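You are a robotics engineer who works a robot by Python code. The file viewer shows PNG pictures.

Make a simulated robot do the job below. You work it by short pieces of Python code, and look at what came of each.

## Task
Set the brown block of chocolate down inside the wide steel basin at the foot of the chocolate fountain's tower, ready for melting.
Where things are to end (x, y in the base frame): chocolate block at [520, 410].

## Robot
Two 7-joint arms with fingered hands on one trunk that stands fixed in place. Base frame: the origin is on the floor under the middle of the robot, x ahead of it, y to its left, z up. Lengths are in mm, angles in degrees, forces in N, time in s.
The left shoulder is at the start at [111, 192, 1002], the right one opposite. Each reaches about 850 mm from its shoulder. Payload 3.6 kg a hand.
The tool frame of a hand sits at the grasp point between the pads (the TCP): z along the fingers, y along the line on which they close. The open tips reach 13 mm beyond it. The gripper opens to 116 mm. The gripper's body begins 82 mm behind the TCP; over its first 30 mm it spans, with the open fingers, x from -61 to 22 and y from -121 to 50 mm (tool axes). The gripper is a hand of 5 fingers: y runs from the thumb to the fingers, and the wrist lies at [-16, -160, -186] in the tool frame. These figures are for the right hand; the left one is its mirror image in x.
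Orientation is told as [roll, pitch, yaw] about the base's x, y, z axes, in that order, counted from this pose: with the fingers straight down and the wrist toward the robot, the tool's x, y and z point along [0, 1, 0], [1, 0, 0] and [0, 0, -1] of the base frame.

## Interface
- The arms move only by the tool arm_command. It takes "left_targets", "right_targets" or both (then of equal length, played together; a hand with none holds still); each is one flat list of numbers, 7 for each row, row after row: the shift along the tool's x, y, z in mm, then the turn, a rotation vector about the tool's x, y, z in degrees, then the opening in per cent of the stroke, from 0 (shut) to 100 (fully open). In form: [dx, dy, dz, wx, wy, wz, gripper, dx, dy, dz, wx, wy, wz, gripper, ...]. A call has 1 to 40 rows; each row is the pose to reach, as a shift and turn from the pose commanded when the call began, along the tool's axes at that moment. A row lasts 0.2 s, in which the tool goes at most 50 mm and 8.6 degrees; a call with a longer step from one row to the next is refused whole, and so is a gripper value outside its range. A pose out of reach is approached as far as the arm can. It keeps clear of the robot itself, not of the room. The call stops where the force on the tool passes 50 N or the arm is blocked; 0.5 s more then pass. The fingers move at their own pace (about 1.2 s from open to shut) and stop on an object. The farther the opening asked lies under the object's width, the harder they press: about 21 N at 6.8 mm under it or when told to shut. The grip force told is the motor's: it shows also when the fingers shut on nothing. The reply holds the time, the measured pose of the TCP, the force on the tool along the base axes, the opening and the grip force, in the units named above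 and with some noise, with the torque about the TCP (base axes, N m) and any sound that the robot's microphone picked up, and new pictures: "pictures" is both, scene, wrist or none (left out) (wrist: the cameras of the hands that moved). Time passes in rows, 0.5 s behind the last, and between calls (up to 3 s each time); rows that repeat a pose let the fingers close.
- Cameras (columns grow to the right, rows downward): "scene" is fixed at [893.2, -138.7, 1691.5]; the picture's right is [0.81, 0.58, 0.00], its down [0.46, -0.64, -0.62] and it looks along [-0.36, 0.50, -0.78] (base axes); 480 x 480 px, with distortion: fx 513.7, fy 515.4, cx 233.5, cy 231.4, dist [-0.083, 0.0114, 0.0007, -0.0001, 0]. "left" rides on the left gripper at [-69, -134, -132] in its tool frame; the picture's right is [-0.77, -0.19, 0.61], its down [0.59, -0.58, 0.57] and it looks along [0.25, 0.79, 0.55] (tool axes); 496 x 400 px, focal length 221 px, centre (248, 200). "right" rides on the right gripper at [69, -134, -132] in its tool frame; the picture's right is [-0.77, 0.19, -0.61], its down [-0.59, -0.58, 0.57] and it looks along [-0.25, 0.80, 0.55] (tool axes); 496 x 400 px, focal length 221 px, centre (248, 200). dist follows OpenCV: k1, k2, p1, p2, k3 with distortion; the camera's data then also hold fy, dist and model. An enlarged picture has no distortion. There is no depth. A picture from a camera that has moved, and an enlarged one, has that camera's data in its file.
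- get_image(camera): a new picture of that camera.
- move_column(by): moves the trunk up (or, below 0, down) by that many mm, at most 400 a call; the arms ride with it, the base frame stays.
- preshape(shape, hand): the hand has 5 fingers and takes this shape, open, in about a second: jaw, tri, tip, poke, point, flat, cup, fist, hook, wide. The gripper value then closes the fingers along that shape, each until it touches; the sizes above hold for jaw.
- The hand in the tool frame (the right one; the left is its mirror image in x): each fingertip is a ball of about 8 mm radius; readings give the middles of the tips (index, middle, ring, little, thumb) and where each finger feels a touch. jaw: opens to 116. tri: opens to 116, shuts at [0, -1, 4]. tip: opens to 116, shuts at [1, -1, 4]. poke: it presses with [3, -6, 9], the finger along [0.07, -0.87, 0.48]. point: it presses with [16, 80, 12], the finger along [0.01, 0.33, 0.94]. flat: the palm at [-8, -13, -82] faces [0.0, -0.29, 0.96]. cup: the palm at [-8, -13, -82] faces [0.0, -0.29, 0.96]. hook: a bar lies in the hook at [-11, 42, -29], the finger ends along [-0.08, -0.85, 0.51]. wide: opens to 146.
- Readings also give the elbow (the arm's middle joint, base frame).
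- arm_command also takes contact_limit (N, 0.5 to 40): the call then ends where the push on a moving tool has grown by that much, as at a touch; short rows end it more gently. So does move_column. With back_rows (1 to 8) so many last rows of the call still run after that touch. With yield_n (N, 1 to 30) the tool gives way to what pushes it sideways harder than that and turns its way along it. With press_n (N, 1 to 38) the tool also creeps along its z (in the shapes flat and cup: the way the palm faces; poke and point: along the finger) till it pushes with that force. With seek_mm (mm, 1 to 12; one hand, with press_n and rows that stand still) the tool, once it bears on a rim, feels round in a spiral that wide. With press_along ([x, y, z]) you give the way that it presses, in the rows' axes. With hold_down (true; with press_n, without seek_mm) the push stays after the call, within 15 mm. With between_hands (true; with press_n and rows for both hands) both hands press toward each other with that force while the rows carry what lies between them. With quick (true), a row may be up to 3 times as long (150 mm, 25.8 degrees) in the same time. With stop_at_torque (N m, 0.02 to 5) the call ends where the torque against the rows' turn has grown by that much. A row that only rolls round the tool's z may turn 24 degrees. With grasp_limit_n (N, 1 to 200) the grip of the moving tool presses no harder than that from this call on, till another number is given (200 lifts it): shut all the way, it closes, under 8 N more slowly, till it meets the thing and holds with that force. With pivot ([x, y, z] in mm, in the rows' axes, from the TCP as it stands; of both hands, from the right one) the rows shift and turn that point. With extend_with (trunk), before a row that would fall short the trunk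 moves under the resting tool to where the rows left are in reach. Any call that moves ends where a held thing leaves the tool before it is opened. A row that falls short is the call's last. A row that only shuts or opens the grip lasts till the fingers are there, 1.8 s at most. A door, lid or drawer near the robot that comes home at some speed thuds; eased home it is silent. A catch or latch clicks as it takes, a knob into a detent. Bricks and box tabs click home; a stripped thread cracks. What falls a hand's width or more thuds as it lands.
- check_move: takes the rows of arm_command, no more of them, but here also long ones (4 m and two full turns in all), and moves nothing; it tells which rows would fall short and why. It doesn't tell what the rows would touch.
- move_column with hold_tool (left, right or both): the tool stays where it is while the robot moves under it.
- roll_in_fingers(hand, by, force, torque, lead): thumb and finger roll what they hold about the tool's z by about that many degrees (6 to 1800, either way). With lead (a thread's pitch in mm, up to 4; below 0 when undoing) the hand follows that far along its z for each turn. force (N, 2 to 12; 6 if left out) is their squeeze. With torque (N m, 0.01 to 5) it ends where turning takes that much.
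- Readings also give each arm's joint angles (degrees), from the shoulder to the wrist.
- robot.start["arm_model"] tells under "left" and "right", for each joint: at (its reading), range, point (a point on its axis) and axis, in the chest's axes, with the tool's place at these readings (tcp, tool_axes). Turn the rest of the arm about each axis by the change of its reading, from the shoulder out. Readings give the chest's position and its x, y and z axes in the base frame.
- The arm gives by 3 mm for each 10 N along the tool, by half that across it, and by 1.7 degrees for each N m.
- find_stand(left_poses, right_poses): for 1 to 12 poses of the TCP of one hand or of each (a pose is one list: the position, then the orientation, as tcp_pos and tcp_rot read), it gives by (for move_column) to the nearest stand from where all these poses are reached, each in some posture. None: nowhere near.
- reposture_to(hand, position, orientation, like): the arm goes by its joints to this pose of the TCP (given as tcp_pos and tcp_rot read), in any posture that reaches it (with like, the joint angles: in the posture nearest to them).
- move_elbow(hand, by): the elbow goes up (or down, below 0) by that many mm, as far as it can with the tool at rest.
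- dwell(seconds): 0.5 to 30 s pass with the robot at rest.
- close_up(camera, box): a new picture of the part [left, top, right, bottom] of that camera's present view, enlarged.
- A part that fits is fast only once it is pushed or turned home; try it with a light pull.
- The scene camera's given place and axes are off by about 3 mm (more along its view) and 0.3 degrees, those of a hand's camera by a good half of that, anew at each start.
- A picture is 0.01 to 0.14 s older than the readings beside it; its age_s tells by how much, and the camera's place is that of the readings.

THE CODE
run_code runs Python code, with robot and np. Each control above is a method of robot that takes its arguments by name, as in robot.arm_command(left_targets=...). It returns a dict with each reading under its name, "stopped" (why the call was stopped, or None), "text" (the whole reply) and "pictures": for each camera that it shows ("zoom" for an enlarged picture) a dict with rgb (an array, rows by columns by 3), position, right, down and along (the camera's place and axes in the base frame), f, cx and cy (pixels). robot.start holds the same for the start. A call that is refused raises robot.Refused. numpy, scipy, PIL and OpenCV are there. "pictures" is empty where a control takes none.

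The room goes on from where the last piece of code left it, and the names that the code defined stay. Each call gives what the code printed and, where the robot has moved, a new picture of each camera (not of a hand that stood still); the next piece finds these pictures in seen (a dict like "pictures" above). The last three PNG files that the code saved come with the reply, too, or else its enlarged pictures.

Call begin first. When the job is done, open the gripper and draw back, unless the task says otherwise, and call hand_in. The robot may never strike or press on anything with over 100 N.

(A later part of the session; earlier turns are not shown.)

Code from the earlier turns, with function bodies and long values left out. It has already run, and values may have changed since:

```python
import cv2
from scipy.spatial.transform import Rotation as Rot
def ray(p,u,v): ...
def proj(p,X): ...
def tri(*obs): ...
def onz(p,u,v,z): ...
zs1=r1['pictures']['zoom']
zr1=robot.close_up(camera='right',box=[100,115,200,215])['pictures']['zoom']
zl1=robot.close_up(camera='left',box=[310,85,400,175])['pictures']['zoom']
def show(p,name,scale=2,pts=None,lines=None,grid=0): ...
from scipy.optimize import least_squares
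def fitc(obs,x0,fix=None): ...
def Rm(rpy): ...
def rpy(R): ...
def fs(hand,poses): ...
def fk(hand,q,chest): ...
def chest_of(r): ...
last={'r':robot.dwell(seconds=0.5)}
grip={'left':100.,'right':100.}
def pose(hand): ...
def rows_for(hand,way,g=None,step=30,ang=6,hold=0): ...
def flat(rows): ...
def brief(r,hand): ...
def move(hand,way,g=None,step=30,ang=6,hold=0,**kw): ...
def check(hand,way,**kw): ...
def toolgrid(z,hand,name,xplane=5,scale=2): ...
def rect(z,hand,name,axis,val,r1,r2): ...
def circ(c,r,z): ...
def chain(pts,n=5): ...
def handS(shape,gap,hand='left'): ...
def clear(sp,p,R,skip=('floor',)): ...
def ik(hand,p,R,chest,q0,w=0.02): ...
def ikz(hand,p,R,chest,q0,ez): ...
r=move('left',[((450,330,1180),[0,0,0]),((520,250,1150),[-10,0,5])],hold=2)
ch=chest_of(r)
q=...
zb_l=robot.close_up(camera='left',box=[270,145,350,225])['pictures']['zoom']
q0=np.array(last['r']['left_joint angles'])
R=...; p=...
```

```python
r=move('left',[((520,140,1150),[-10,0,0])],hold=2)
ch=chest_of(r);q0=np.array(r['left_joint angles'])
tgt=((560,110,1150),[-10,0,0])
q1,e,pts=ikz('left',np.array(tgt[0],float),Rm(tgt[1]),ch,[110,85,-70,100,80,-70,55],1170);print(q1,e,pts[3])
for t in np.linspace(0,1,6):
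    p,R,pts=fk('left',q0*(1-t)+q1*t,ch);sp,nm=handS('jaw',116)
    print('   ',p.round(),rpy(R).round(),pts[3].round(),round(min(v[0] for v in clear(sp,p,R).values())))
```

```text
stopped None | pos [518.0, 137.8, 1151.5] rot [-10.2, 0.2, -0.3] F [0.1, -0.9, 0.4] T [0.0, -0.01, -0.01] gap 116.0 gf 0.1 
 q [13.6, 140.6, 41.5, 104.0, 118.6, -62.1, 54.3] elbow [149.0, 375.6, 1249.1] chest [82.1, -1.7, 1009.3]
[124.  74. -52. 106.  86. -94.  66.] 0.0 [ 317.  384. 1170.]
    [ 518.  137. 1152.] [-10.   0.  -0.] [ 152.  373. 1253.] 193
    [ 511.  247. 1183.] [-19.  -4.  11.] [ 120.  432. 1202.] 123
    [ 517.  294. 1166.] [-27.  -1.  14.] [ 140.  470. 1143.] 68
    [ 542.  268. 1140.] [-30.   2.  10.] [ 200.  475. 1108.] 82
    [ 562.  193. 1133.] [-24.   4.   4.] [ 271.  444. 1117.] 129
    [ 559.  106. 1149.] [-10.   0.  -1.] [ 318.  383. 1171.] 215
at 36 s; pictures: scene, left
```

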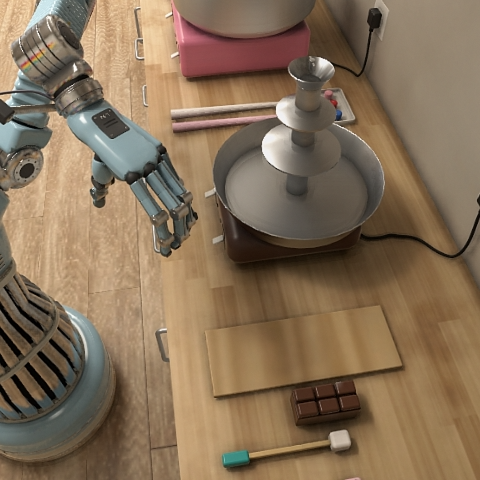

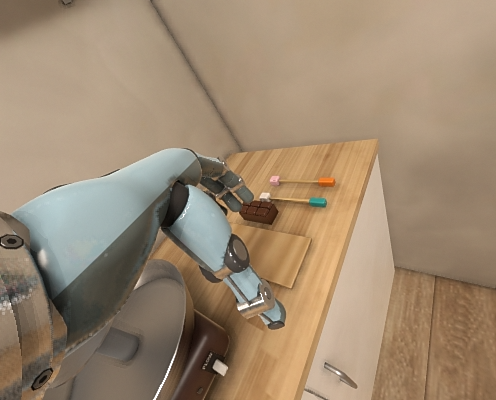

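```python
try:
    r=robot.reposture_to(hand='left',position=list(tgt[0]),orientation=tgt[1],like=[float(x) for x in q1]);last['r']=r;brief(r,'left')
except robot.Refused as e: print('refused',e)
for ro in [-15,-25,-30]:
    check('left',[((700,150,1080),[ro,0,20]),((820,176,990),[ro,0,45]),((843,176,960),None),((843,176,905),None)],step=45,ang=8)
```

```text
stopped None | pos [560.3, 110.9, 1148.6] rot [-9.9, 0.2, -0.3] F [0.3, 0.4, 0.6] T [-0.01, 0.03, -0.03] gap 116.0 gf 0.0 
 q [126.9, 75.4, -56.7, 105.7, 87.6, -91.3, 66.1] elbow [306.7, 386.4, 1176.7] chest [81.3, -0.4, 1010.1]
11 every row is in reach
left fingertips at the last pose, as now bent (base frame): [[897.0, 216.0, 905.0], [884.0, 229.0, 900.0], [870.0, 242.0, 900.0], [856.0, 257.0, 915.0], [797.0, 128.0, 903.0]]
11 every row is in reach
left fingertips at the last pose, as now bent (base frame): [[897.0, 216.0, 907.0], [885.0, 228.0, 899.0], [872.0, 241.0, 895.0], [855.0, 257.0, 907.0], [797.0, 127.0, 904.0]]
11 every row is in reach
left fingertips at the last pose, as now bent (base frame): [[897.0, 216.0, 908.0], [885.0, 227.0, 898.0], [872.0, 240.0, 893.0], [855.0, 257.0, 902.0], [798.0, 127.0, 904.0]]
at 41 s; pictures: scene, left
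```

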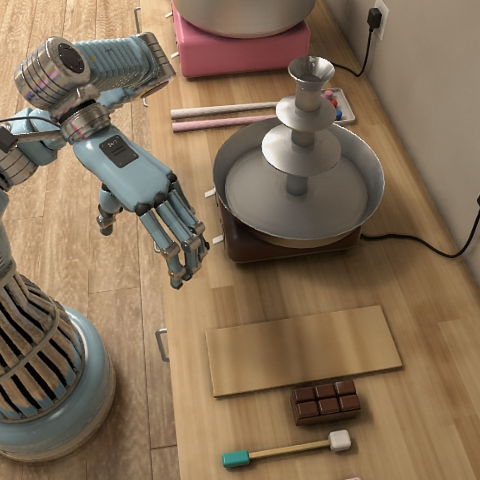

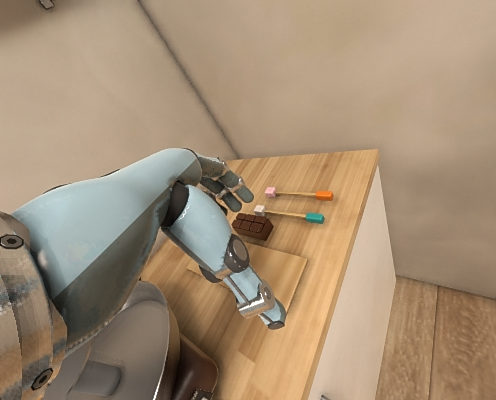

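```python
last['r']=robot.preshape(shape='tri',hand='left')
r=move('left',[((700,150,1080),[-18,0,20])],hold=2)
zb2=robot.close_up(camera='left',box=[200,150,360,310])['pictures']['zoom']
r=move('left',[((820,165,1000),[-18,0,45])],hold=3)
zb3=robot.close_up(camera='left',box=[180,150,380,350])['pictures']['zoom']
```

```text
stopped None | pos [700.9, 148.6, 1079.9] rot [-17.9, 0.1, 20.2] F [0.5, 0.4, -0.3] T [-0.01, -0.01, 0.0] gap 115.7 gf 0.1 
 q [118.4, 68.6, -66.1, 91.7, 69.9, -81.9, 78.6] elbow [353.5, 367.6, 1139.6] chest [82.5, 0.3, 1006.1]
stopped None | pos [818.6, 165.0, 1002.4] rot [-18.0, -0.3, 45.0] F [0.2, -0.6, 0.3] T [0.03, -0.02, -0.01] gap 115.7 gf 0.0 
 q [115.5, 44.7, -74.0, 57.8, 53.6, -82.3, 90.7] elbow [418.8, 257.9, 1109.4] chest [82.5, -0.2, 1007.0]
at 46 s; pictures: scene, left, 138_zoom.png, 140_zoom.png
```

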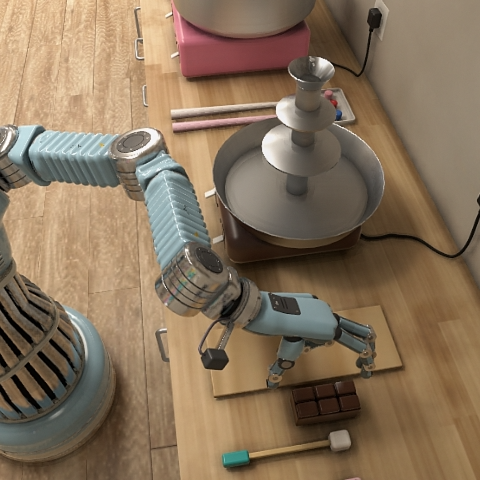

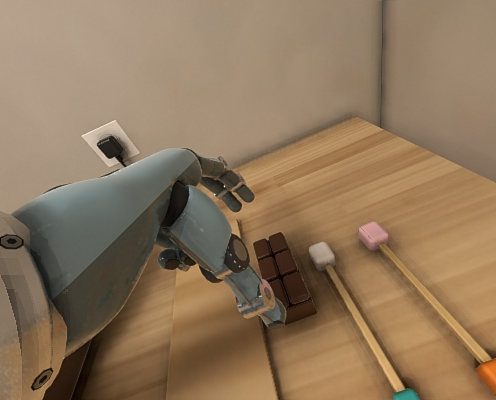

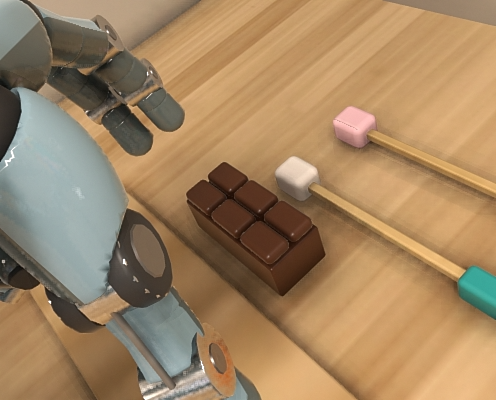

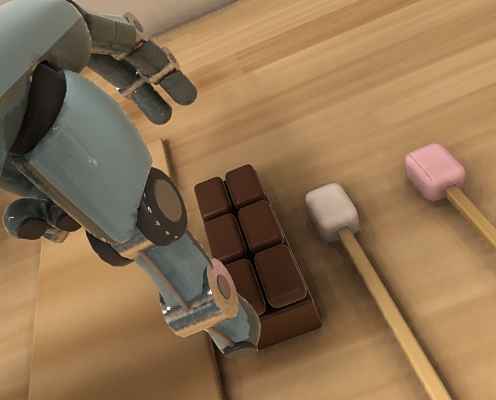

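```python
def box(b):
    x,y,z,yaw,l,w,h=b;c,s_=np.cos(np.radians(yaw)),np.sin(np.radians(yaw))
    return {(i,j,k):np.array([x+c*i*l/2-s_*j*w/2,y+s_*i*l/2+c*j*w/2,z+k*h]) for i in(-1,1) for j in(-1,1) for k in(0,1)}
def boxlines(b):
    B=box(b);return [[B[a],B[c]] for a in B for c in B if a<c and sum(x!=y for x,y in zip(a,c))==1]
# i=-1 near end, j=+1 board side
obs=[('S',zs1,(-1,-1,0),123,272),('S',zs1,(-1,-1,1),130,248),('S',zs1,(-1,1,1),108,153),('S',zs1,(-1,1,0),101,177),('S',zs1,(1,-1,1),340,213),('S',zs1,(1,-1,0),324,242),
('R',zr1,(-1,-1,0),243,279),('R',zr1,(-1,-1,1),265,239),('R',zr1,(-1,1,1),180,234),('R',zr1,(-1,1,0),159,274),('R',zr1,(1,1,1),143,97),('R',zr1,(1,1,0),126,138),
('L',zl1,(-1,-1,0),344,203),('L',zl1,(-1,-1,1),328,161),('L',zl1,(-1,1,1),311,213),('L',zl1,(-1,1,0),329,256),('L',zl1,(1,1,1),144,249),('L',zl1,(1,1,0),163,285),
('L',zb_l,(-1,1,0),310,287),('L',zb_l,(-1,-1,0),346,223),('L',zb_l,(-1,1,1),291,240),('L',zb_l,(-1,-1,1),330,177),('L',zb_l,(1,1,0),146,262),('L',zb_l,(1,1,1),124,219),
('L',zb2,(-1,1,0),282,296),('L',zb2,(-1,-1,0),326,253),('L',zb2,(-1,1,1),270,268),('L',zb2,(-1,-1,1),317,226),('L',zb2,(1,1,1),187,201),
('L',zb3,(-1,-1,0),322,327),('L',zb3,(-1,-1,1),312,300)]
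def adj(p,d):
    q=dict(p);M=np.stack([p['right'],p['down'],p['along']],1);M2=M@Rot.from_rotvec(np.radians(d[3:])).as_matrix()
    q['position']=p['position']+M@d[:3];q['right'],q['down'],q['along']=M2.T;return q
sig={'S':np.array([3,3,5,.3,.3,.3]),'L':np.array([1.8,1.8,2.5,.18,.18,.18]),'R':np.array([1.8,1.8,2.5,.18,.18,.18])}
def resb(x):
    B=box(x[:7]);D={'S':x[7:13],'L':x[13:19],'R':x[19:25]};r=[]
    for c,p,k,u,v in obs:
        q=adj(p,D[c]);dist=np.linalg.norm(B[k]-q['position'])
        r+=list((proj(q,B[k])[0]-[u,v])*dist/p['f']/1.5)
    for c in D: r+=list(D[c]/sig[c])
    return np.array(r)
f=least_squares(resb,np.r_[843,176,880,45,99,44,33,np.zeros(18)]);b0=f.x[:7];CAL={'S':f.x[7:13],'L':f.x[13:19],'R':f.x[19:25]}
print(b0.round(1),{k:v.round(2) for k,v in CAL.items()},np.abs(f.fun).max())
show(adj(zb3,CAL['L']),'a.png',2,lines=boxlines(b0),pts=[pose('left')[0]+pose('left')[1]@t for t in np.array(last['r']['left_fingertips'])])
show(adj(zb2,CAL['L']),'b.png',2,lines=boxlines(b0))
```

```text
[840.3 172.3 881.   44.6  97.6  44.1  33.5] {'S': array([-1.42,  0.72,  0.3 , -0.09, -0.2 ,  0.02]), 'L': array([ 0.63,  1.28, -2.65, -0.06,  0.04,  0.13]), 'R': array([-0.47, -1.57, -1.12,  0.13, -0.06,  0.1 ])} 1.3296330837932768
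at 46 s; pictures: a.png, b.png
```

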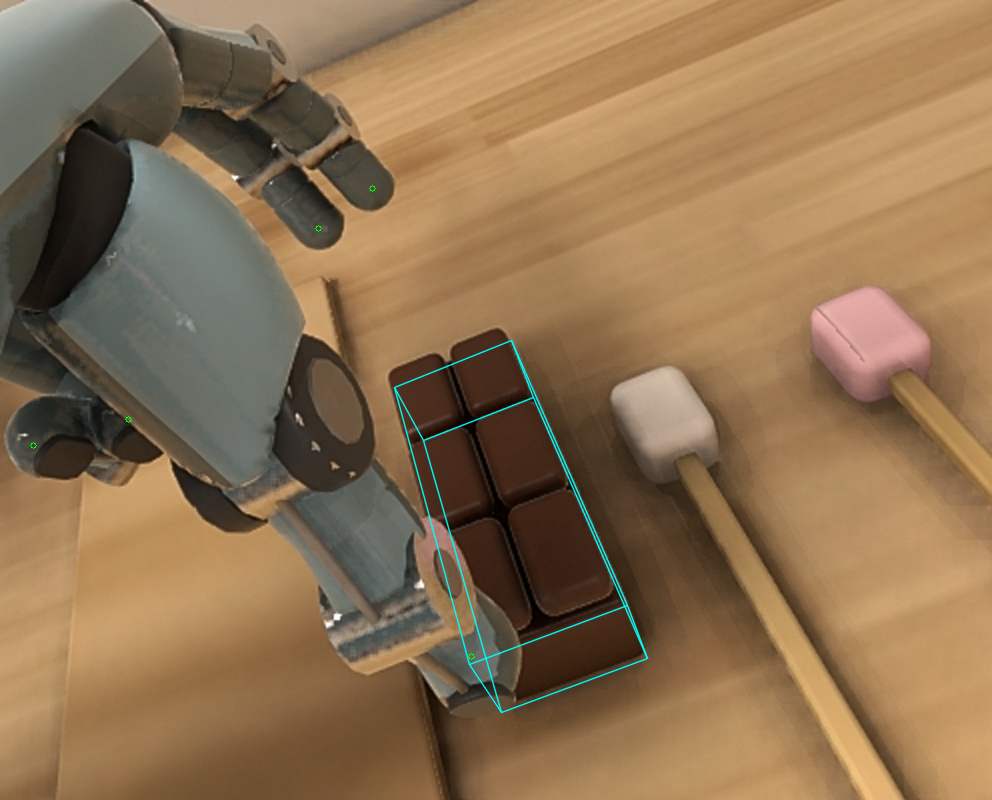

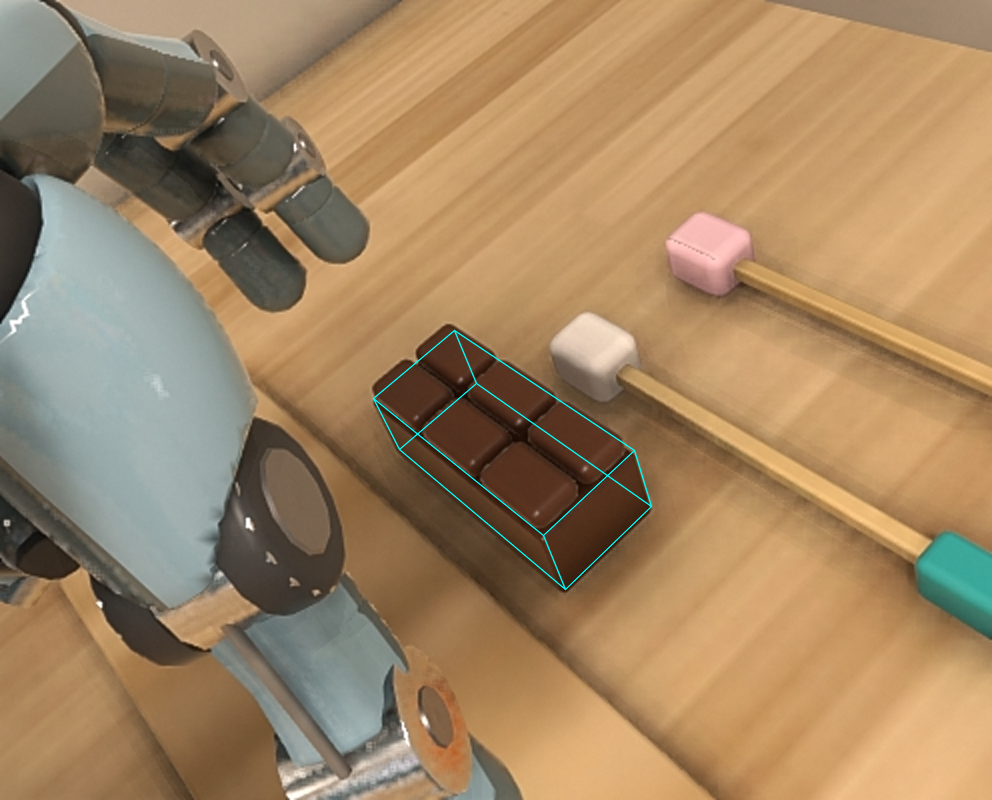

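```python
G=np.array([839.3,173.3,907]);RG=[-18,0,44.6]
r=move('left',[((G[0],G[1],975),RG),((G[0],G[1],942),RG)],step=20,hold=3)
def tipsW(hand='left'):
    p,R=pose(hand);return p+np.array(last['r'][hand+'_fingertips'])@R.T
def inblock(X,b):
    c,s_=np.cos(np.radians(b[3])),np.sin(np.radians(b[3]));d=X-b[:3]
    return np.stack([d[:,0]*c+d[:,1]*s_,-d[:,0]*s_+d[:,1]*c,d[:,2]],1).round(1)
print(inblock(tipsW(),b0))
z=robot.close_up(camera='left',box=[180,150,380,350])['pictures']['zoom'];show(adj(z,CAL['L']),'a.png',2,lines=boxlines(b0),pts=tipsW())
z=robot.close_up(camera='scene',box=[250,320,400,470])['pictures']['zoom'];show(adj(z,CAL['S']),'b.png',2,lines=boxlines(b0),pts=tipsW())
```

```text
stopped None | pos [841.8, 173.4, 945.3] rot [-18.3, 0.0, 44.5] F [-0.3, 0.0, -0.7] T [0.0, 0.01, 0.03] gap 115.7 gf 0.0 
 q [110.3, 42.8, -75.8, 54.0, 51.9, -75.0, 91.9] elbow [425.3, 256.0, 1077.5] chest [82.5, -0.3, 1007.2]
[[ 67.2 -12.1  62.5]
 [ 67.6   7.3  56.4]
 [-23.6  39.6 103.6]
 [-27.2  54.2 109.7]
 [-64.   -2.2  60.6]]
at 48 s; pictures: scene, left, a.png, b.png
```

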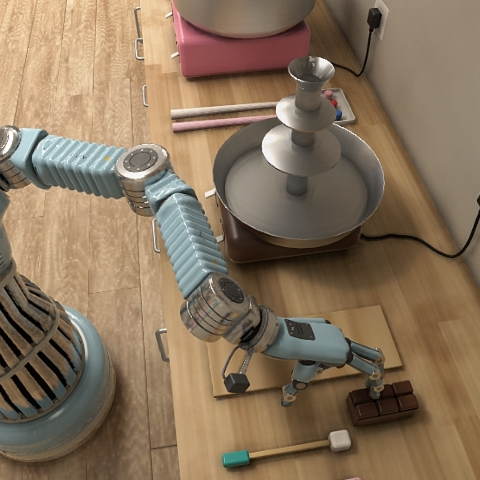

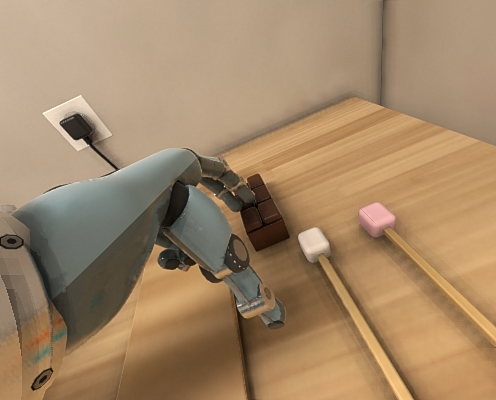

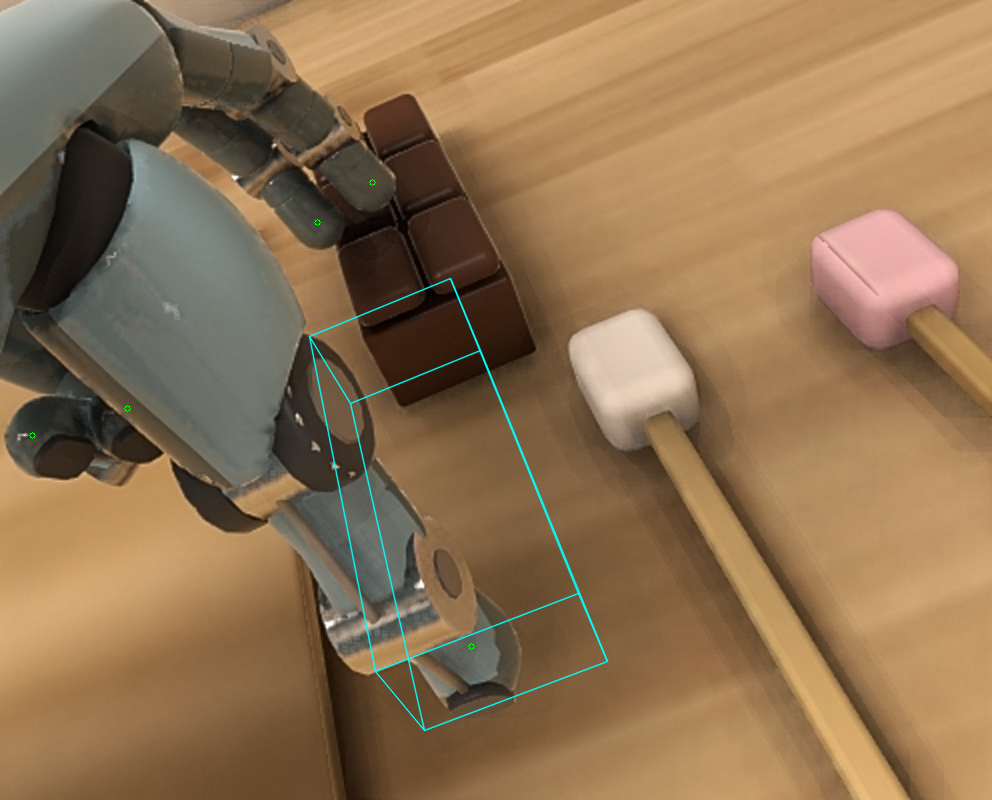

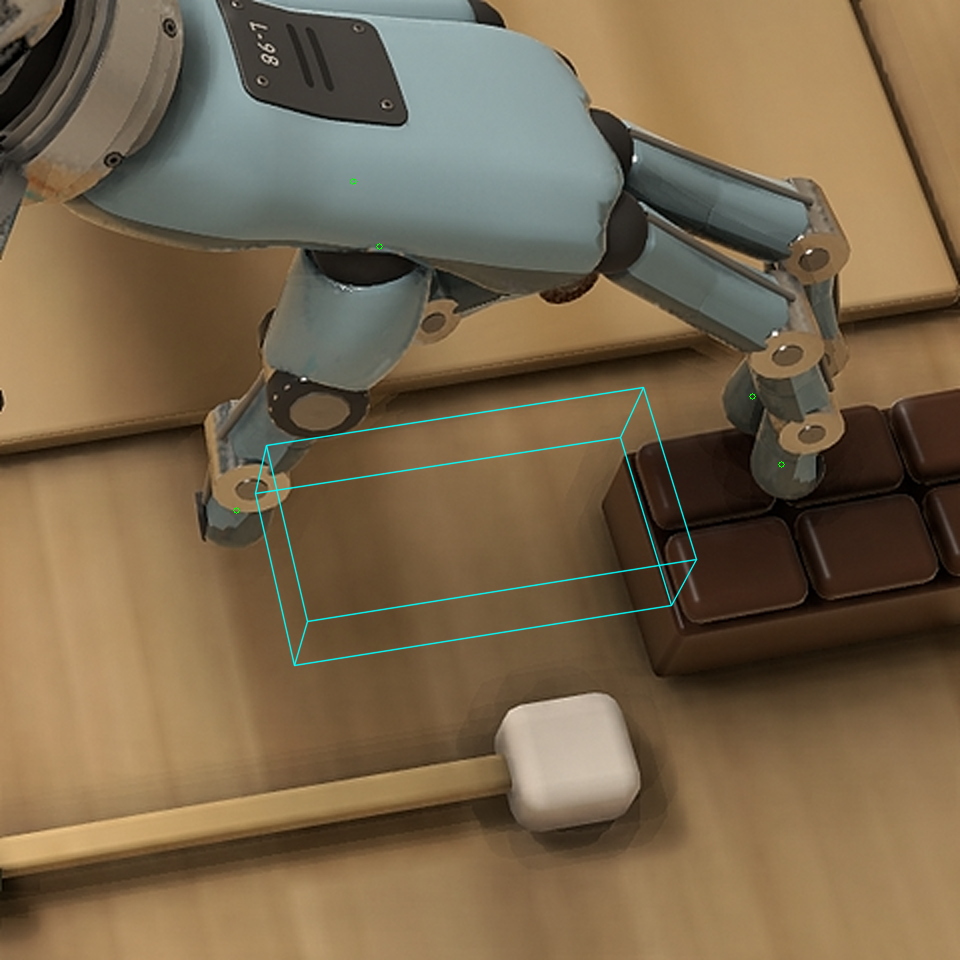

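```python
print(r['text'])
a=robot.get_image(camera='scene')['pictures']['scene']
last['r']=robot.dwell(seconds=2)
b=robot.get_image(camera='scene')['pictures']['scene']
d=np.abs(cv2.GaussianBlur(a['rgb'].astype(np.float32),(5,5),0)-cv2.GaussianBlur(b['rgb'].astype(np.float32),(5,5),0)).max(2);print('max diff',d[360:450,320:450].max())
zs4=robot.close_up(camera='scene',box=[330,350,440,460])['pictures']['zoom']
zl4=robot.close_up(camera='left',box=[210,160,320,270])['pictures']['zoom']
show(zs4,'a.png',2);show(zl4,'b.png',2)
```

```text
time: 48.0
left_tcp_pos: [841.8, 173.4, 945.3]
left_tcp_rot: [-18.3, 0.0, 44.5]
left_force: [-0.3, 0.0, -0.7]
left_mean force: [0.06, -0.16, -0.03]
left_torque: [0.0, 0.01, 0.03]
left_finger_gap: 115.7
left_grasp_force: 0.0
left_shape: tri
left_fingertips: [[-10.5, 65.4, 5.4], [9.8, 65.8, 5.1], [25.5, -25.5, -49.8], [37.4, -29.1, -60.2], [-0.8, -65.8, 4.2]]
left_joint angles: [110.3, 42.8, -75.8, 54.0, 51.9, -75.0, 91.9]
left_elbow: [425.3, 256.0, 1077.5]
right_tcp_pos: [518.8, -241.5, 1178.0]
right_tcp_rot: [90.0, -0.1, -0.2]
right_force: [0.0, 0.4, -0.5]
right_mean force: [0.05, 0.26, -0.28]
right_torque: [0.03, -0.01, 0.03]
right_finger_gap: 115.7
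right_grasp_force: 0.1
right_shape: jaw
right_fingertips: [[7.7, 65.0, 5.2], [-9.9, 65.6, 5.6], [-28.2, 65.5, 0.1], [-44.5, 64.7, -18.1], [-0.4, -66.8, 3.6]]
right_joint angles: [133.2, 125.7, -99.6, 116.9, -13.3, 27.2, -147.1]
right_elbow: [88.9, -488.7, 1081.3]
left joints allow a turn about the tool's z of: [50.0, -10.0]
trunk travel left (down, up): [-200.0, 562.0]
chest position: [82.5, -0.3, 1007.2]
chest axes: [[0.9619, 0.0001, -0.2735], [0.0, 1.0, 0.0004], [0.2735, -0.0004, 0.9619]]
max diff 13.3203125
at 50 s; pictures: scene, a.png, b.png
```

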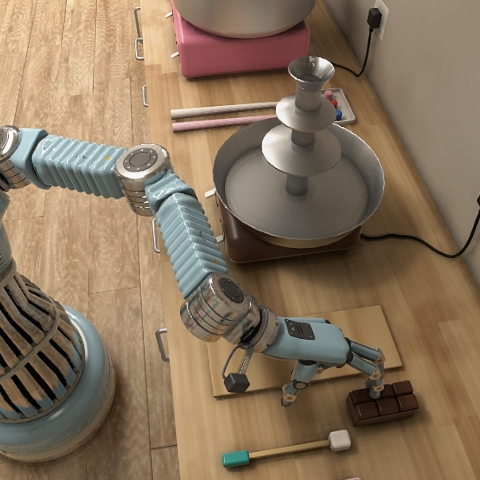

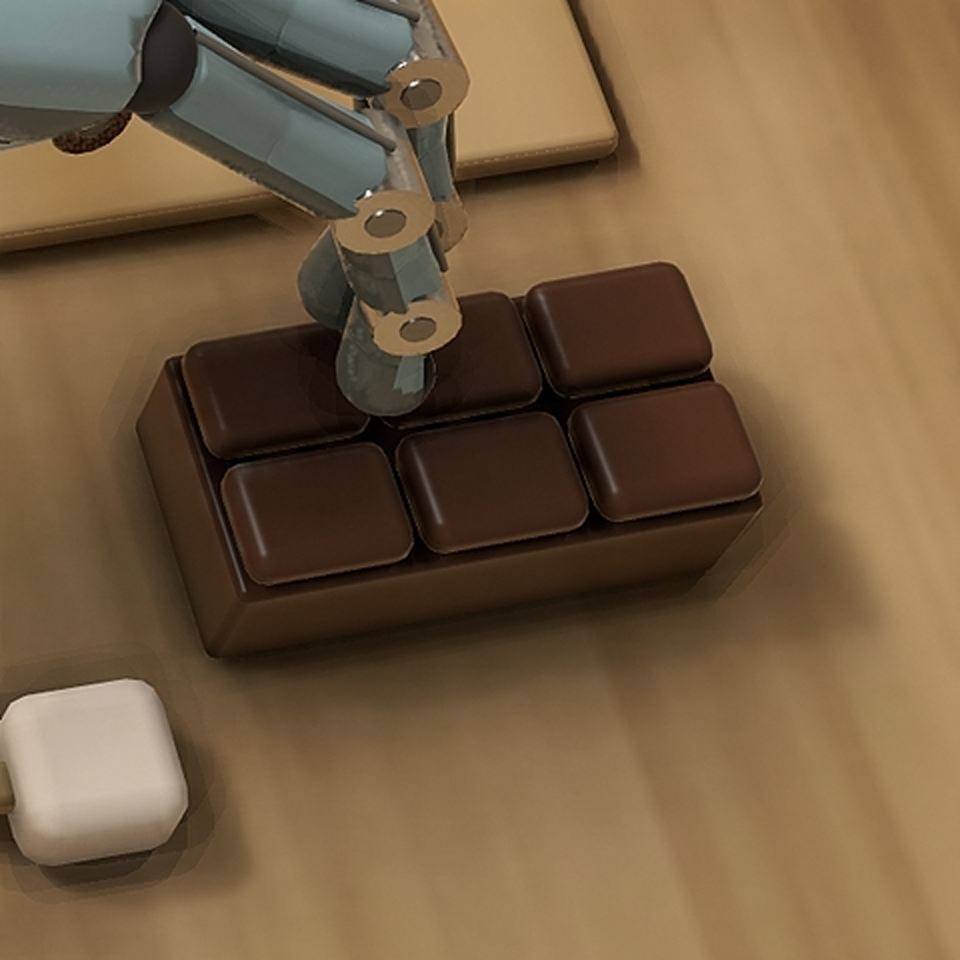

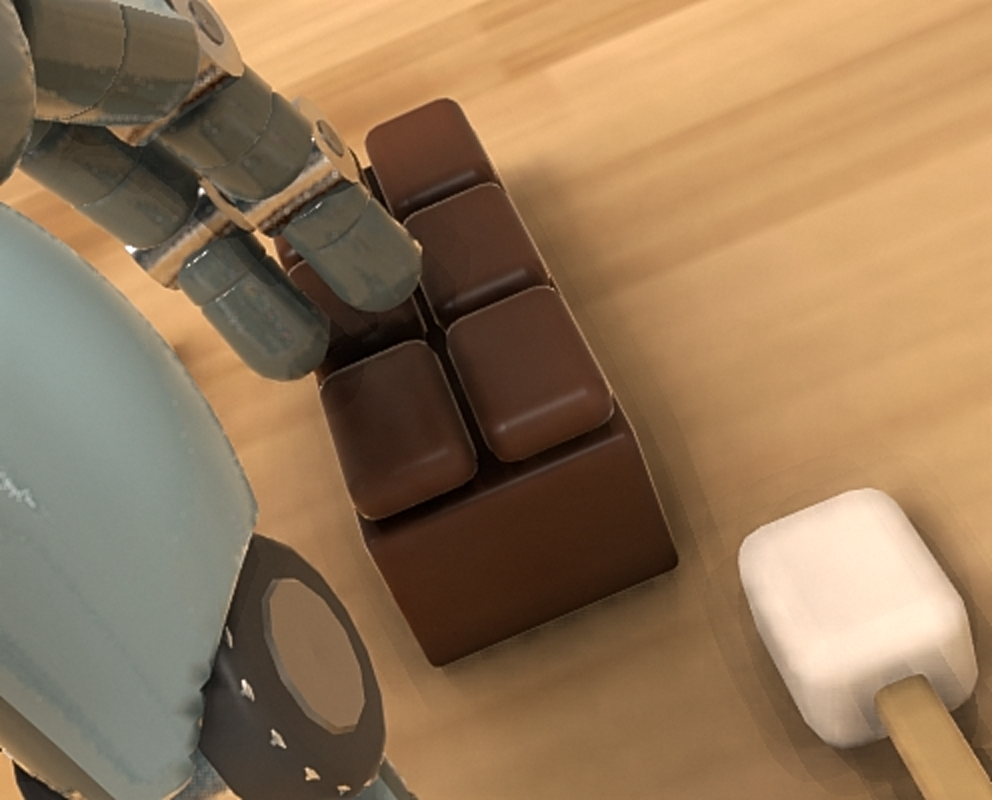

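```python
def fitbox(obs,b,freez=False):
    def res(x):
        bb=np.r_[x[0],x[1],x[3] if freez else b[2],x[2],b[4:]];B=box(bb);r=[]
        for c,p,k,u,v in obs:
            q=adj(p,CAL[c]);r+=list((proj(q,B[k])[0]-[u/2-.25,v/2-.25])*np.linalg.norm(B[k]-q['position'])/p['f'])
        return r
    f=least_squares(res,[b[0],b[1],b[3]]+([b[2]] if freez else []));x=f.x
    print('res',np.abs(f.fun).max().round(1));return np.r_[x[0],x[1],x[3] if freez else b[2],x[2],b[4:]]
b1=fitbox([('S',zs4,(-1,-1,0),210,660),('S',zs4,(-1,-1,1),245,600),('S',zs4,(-1,1,1),166,357),('S',zs4,(-1,1,0),135,426),('S',zs4,(1,-1,1),764,502),('S',zs4,(1,-1,0),708,573),
 ('L',zl4,(-1,1,0),436,668),('L',zl4,(-1,-1,0),680,565),('L',zl4,(-1,-1,1),633,428),('L',zl4,(-1,1,1),366,543)],b0);print(b1.round(1))
ch=chest_of(last['r']);q=last['r']['left_joint angles']
for ro in [-18,-25,-35,-45]:
    pp=np.r_[b1[:2],907];print(ro,ik('left',pp,Rm([ro,0,b1[3]]),ch,q)[:2],fs('left',[list(pp)+[ro,0,b1[3]]]))
    check('left',[((b1[0],b1[1],950),[ro,0,b1[3]]),(pp,None)])
```

```text
res 1.2
[914.3 223.2 881.   45.3  97.6  44.1  33.5]
-18 (array([109. ,  26.6, -78.7,  11.2,  60. , -52.2,  72. ]), 17.2) by: None
5 left hand would fall short: row 2, 3, 4, 5 (row 2: the arm is stretched; short by 5.0 mm and 0.0 degrees; the last pose is in reach with the trunk moved by -100.0 mm; with extend_with the robot looks for a place from which the rows are in reach)
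left fingertips at the last pose, as now bent (base frame): [[967.0, 263.0, 902.0], [953.0, 277.0, 895.0], [866.0, 234.0, 943.0], [854.0, 241.0, 949.0], [867.0, 176.0, 900.0]]
-25 (array([108.1,  27.5, -76.3,  11.3,  60.6, -49.2,  74.5]), 6.1) by: None
5 left hand would fall short: row 3, 4, 5 (row 3: the arm is stretched; short by 18.0 mm and 1.0 degrees; the last pose is in reach with the trunk moved by -50.0 mm; with extend_with the robot looks for a place from which the rows are in reach)
left fingertips at the last pose, as now bent (base frame): [[967.0, 263.0, 903.0], [954.0, 276.0, 895.0], [863.0, 237.0, 938.0], [850.0, 245.0, 942.0], [868.0, 176.0, 900.0]]
-35 (array([102.9,  39.1, -72.4,  33.9,  51.5, -48.8,  92.5]), 0.0) by: -200.0
5 every row is in reach
left fingertips at the last pose, as now bent (base frame): [[967.0, 263.0, 905.0], [955.0, 275.0, 893.0], [859.0, 241.0, 930.0], [846.0, 249.0, 931.0], [868.0, 175.0, 900.0]]
-45 (array([ 97.9,  45.6, -70.1,  46.5,  43.9, -44.3, 107.5]), 0.0) by: -200.0
7 every row is in reach
left fingertips at the last pose, as now bent (base frame): [[967.0, 264.0, 907.0], [956.0, 274.0, 893.0], [856.0, 243.0, 920.0], [844.0, 252.0, 920.0], [868.0, 175.0, 901.0]]
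at 50 s; pictures: scene
```

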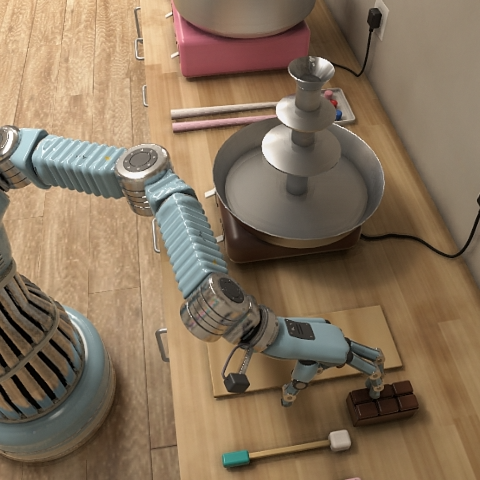

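```python
def gpose(b,ro,h,yaw=None):
    R=Rm([ro,0,b[3] if yaw is None else yaw]);tip=R@[0,0,4.5]
    return np.array([b[0]-tip[0],b[1]-tip[1],b[2]+h-tip[2]]),R
G,RG=gpose(b1,-35,21);print(G)
p,R=pose('left')
way=[(p+[0,0,12],None),(G+[0,0,46],RG)]
check('left',way)
r=move('left',way,step=15,ang=4,hold=3)
print(inblock(tipsW(),b1))
z=robot.close_up(camera='left',box=[180,150,380,350])['pictures']['zoom'];show(adj(z,CAL['L']),'a.png',2,lines=boxlines(b1),pts=tipsW())
z=robot.close_up(camera='scene',box=[300,320,450,470])['pictures']['zoom'];show(adj(z,CAL['S']),'b.png',2,lines=boxlines(b1),pts=tipsW())
```

```text
[912.49447165 225.05402038 905.65015717]
4 every row is in reach
left fingertips at the last pose, as now bent (base frame): [[965.0, 265.0, 950.0], [953.0, 277.0, 938.0], [857.0, 242.0, 974.0], [845.0, 251.0, 976.0], [866.0, 177.0, 945.0]]
stopped None | pos [910.4, 226.0, 947.6] rot [-34.8, 0.2, 45.5] F [-0.1, -1.2, 0.2] T [-0.02, -0.02, -0.03] gap 115.7 gf 0.1 
 q [105.9, 39.7, -68.9, 32.9, 52.3, -52.7, 87.8] elbow [433.7, 248.5, 1055.5] chest [82.4, -0.2, 1007.2]
[[ 64.6  -6.7  68. ]
 [ 64.9  10.1  56.6]
 [-26.4  54.   93.1]
 [-30.   69.7  94.8]
 [-66.6   1.5  63.9]]
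at 52 s; pictures: scene, left, a.png, b.png
```

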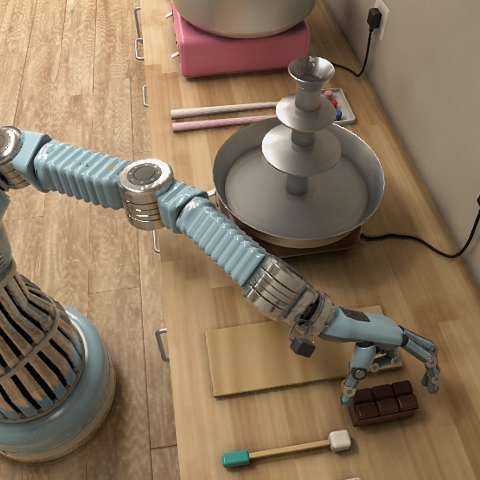

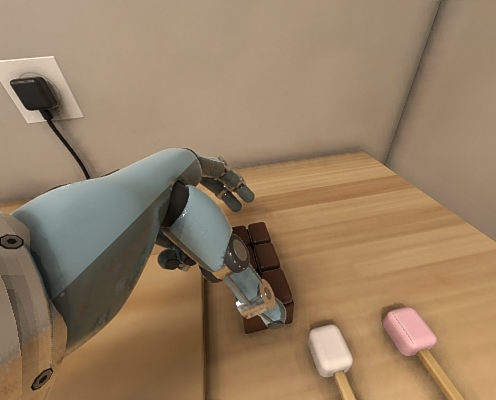

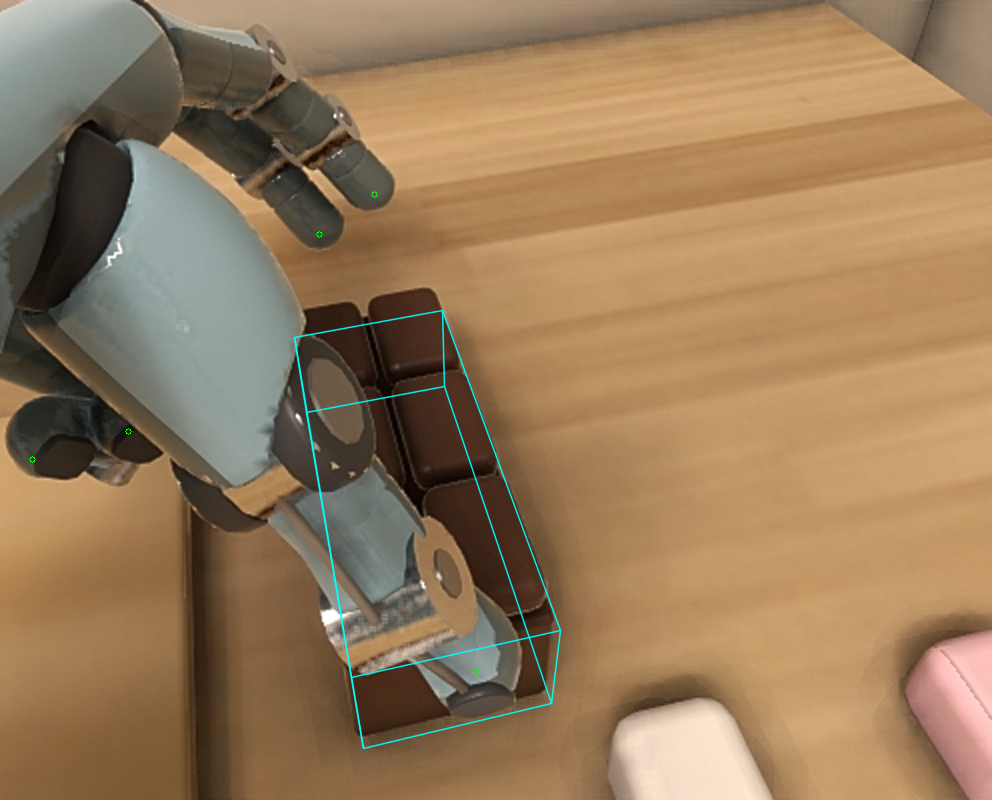

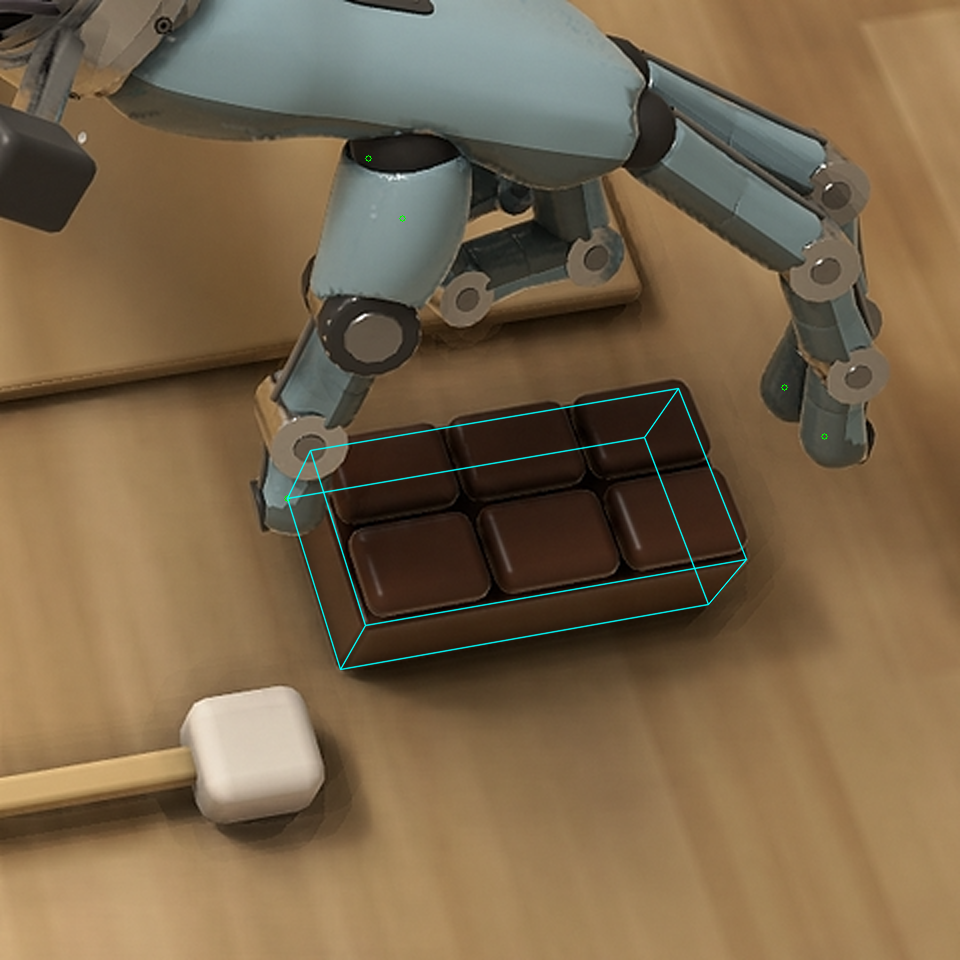

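```python
def settle(n=4,hand='left'):
    rs=[robot.dwell(seconds=0.5) for _ in range(n)];r=dict(rs[-1])
    P_=np.array([x[hand+'_tcp_pos'] for x in rs]);r[hand+'_tcp_pos']=P_.mean(0).round(1).tolist()
    r[hand+'_tcp_rot']=np.mean([x[hand+'_tcp_rot'] for x in rs],0).round(2).tolist()
    r[hand+'_mean force']=np.mean([x[hand+'_mean force'] for x in rs],0).round(2).tolist()
    last['r']=r;print('settled',r[hand+'_tcp_pos'],r[hand+'_tcp_rot'],'sd',P_.std(0).round(1),'F',r[hand+'_mean force']);return r
settle()
r=move('left',[(G+[0,0,38],RG),(G,RG)],step=8,hold=2,contact_limit=4)
settle();print(inblock(tipsW(),b1))
z=robot.close_up(camera='left',box=[180,150,380,350])['pictures']['zoom'];show(adj(z,CAL['L']),'a.png',2,lines=boxlines(b1),pts=tipsW())
z=robot.close_up(camera='scene',box=[300,320,450,470])['pictures']['zoom'];show(adj(z,CAL['S']),'b.png',2,lines=boxlines(b1),pts=tipsW())
```

```text
settled [910.3, 225.9, 947.8] [-34.9, 0.2, 45.5] sd [0. 0. 0.] F [-0.23, -0.02, 0.26]
stopped None | pos [913.0, 225.3, 905.8] rot [-34.7, -0.2, 45.5] F [0.9, -0.3, -0.4] T [-0.01, -0.04, 0.01] gap 115.7 gf 0.0 
 q [103.0, 40.3, -73.5, 36.1, 51.4, -49.4, 94.0] elbow [429.5, 253.6, 1034.8] chest [83.0, -1.0, 1006.7]
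settled [913.0, 225.3, 905.8] [-34.7, -0.2, 45.5] sd [0.1 0.  0. ] F [-0.21, 0.24, -0.12]
[[ 66.   -9.1  26.6]
 [ 66.3   7.8  15.3]
 [-25.2  51.6  51.2]
 [-28.9  67.3  52.9]
 [-65.2  -0.9  21.6]]
at 59 s; pictures: scene, left, a.png, b.png
```

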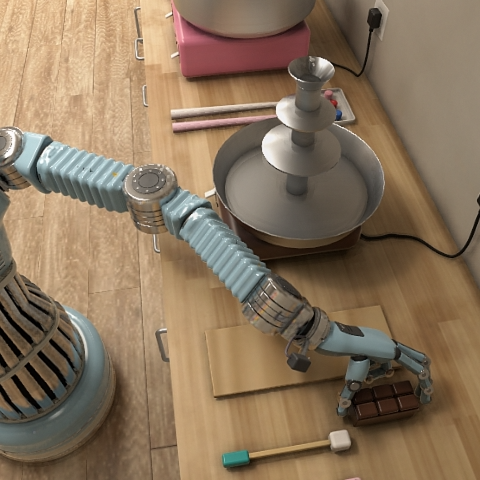

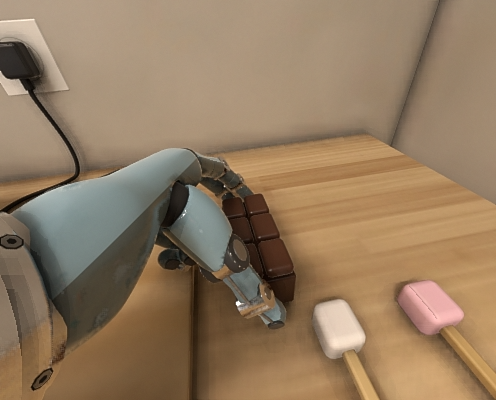

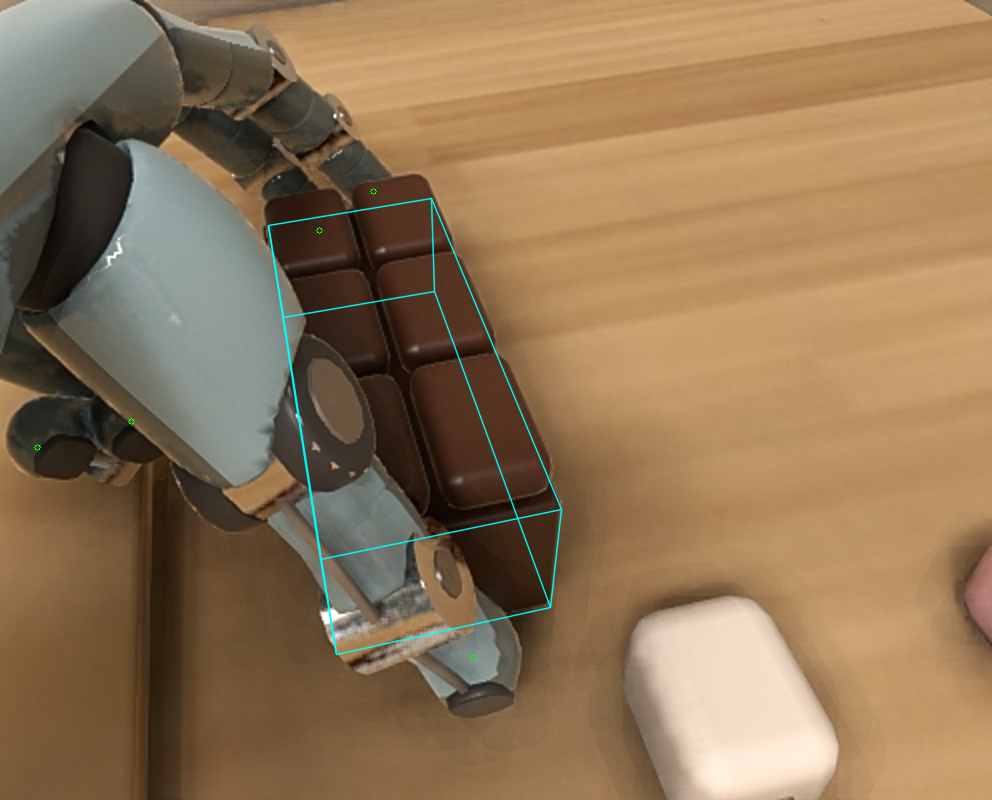

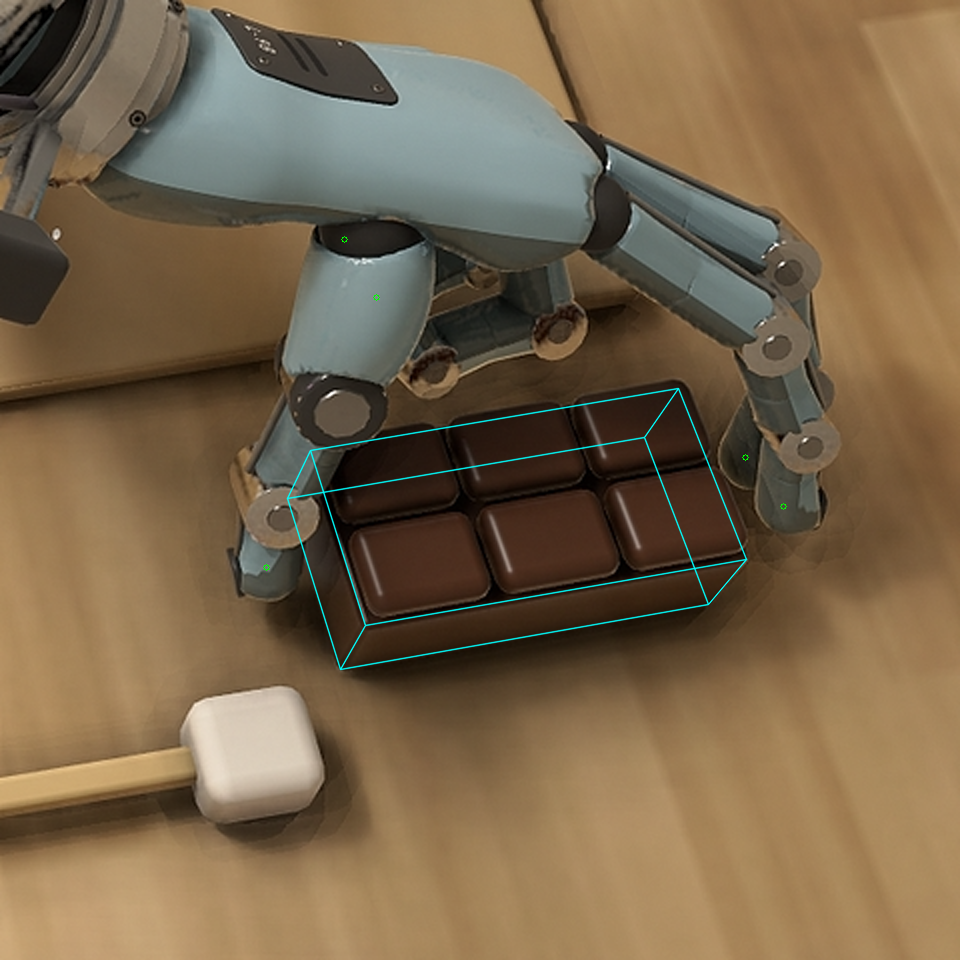

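```python
def stay(hand,g,n=6,**kw):
    r=robot.arm_command(**{hand+'_targets':flat([[0,0,0,0,0,0,g]]*n)},**kw);last['r']=r;grip[hand]=g;brief(r,hand);return r
r=stay('left',74,8,grasp_limit_n=16)
print(r['text'][:900]);print(inblock(tipsW(),b1))
z=robot.close_up(camera='scene',box=[300,320,450,470])['pictures']['zoom'];show(adj(z,CAL['S']),'b.png',2,lines=boxlines(b1),pts=tipsW())
```

```text
stopped None | pos [912.9, 224.0, 906.5] rot [-34.8, -0.3, 45.5] F [-0.6, -0.5, 1.6] T [0.06, -0.07, -0.02] gap 99.7 gf 15.9 
 q [103.0, 40.4, -73.6, 36.4, 51.1, -49.4, 94.2] elbow [429.5, 253.6, 1034.8] chest [82.7, -1.2, 1006.7]
  left_touch [[-9.8, 54.8, 4.8], [10.7, 55.1, 3.6], None, None, [-0.7, -43.8, -21.3]]
time: 61.2
left_tcp_pos: [912.9, 224.0, 906.5]
left_tcp_rot: [-34.8, -0.3, 45.5]
left_force: [-0.6, -0.5, 1.6]
left_mean force: [-0.1, 0.02, 1.2]
left_torque: [0.06, -0.07, -0.02]
left_finger_gap: 99.7
left_grasp_force: 15.9
left_shape: tri
left_fingertips: [[-10.1, 59.3, 4.5], [9.8, 58.9, 3.5], [25.9, -24.6, -65.0], [38.4, -27.4, -72.1], [-0.5, -59.8, 5.3]]
left_touch: [[-9.8, 54.8, 4.8], [10.7, 55.1, 3.6], -, -, [-0.7, -43.8, -21.3]]
left_joint angles: [103.0, 40.4, -73.6, 36.4, 51.1, -49.4, 94.2]
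left_elbow: [429.5, 253.6, 1034.8]
right_tcp_pos: [518.2, -241.5, 1178.3]
right_tcp_rot: [90.0, -0.2, -0.2]
right_force: [0.8, -0.3, 0.4]
right_mean force: [-0.05, 0.12, -0.01]
right_torque: [0.01, -0.02, -0.02]
right_finger_gap: 115.7
right_grasp_force: 0.0
right_shape: jaw
right_fingertips: [[7.7, 65.0, 5.2], [-9.9, 65.6, 5.6], [-28.2, 65.5, 0.1], [-44.5, 64.7, -18.1], [-0.4, -66.8, 3.6]]
r
[[ 58.9  -9.1  27.9]
 [ 58.5   7.8  17.4]
 [-25.5  59.8  64. ]
 [-28.3  74.1  62.7]
 [-60.2  -2.1  21.2]]
at 61 s; pictures: scene, left, b.png
```

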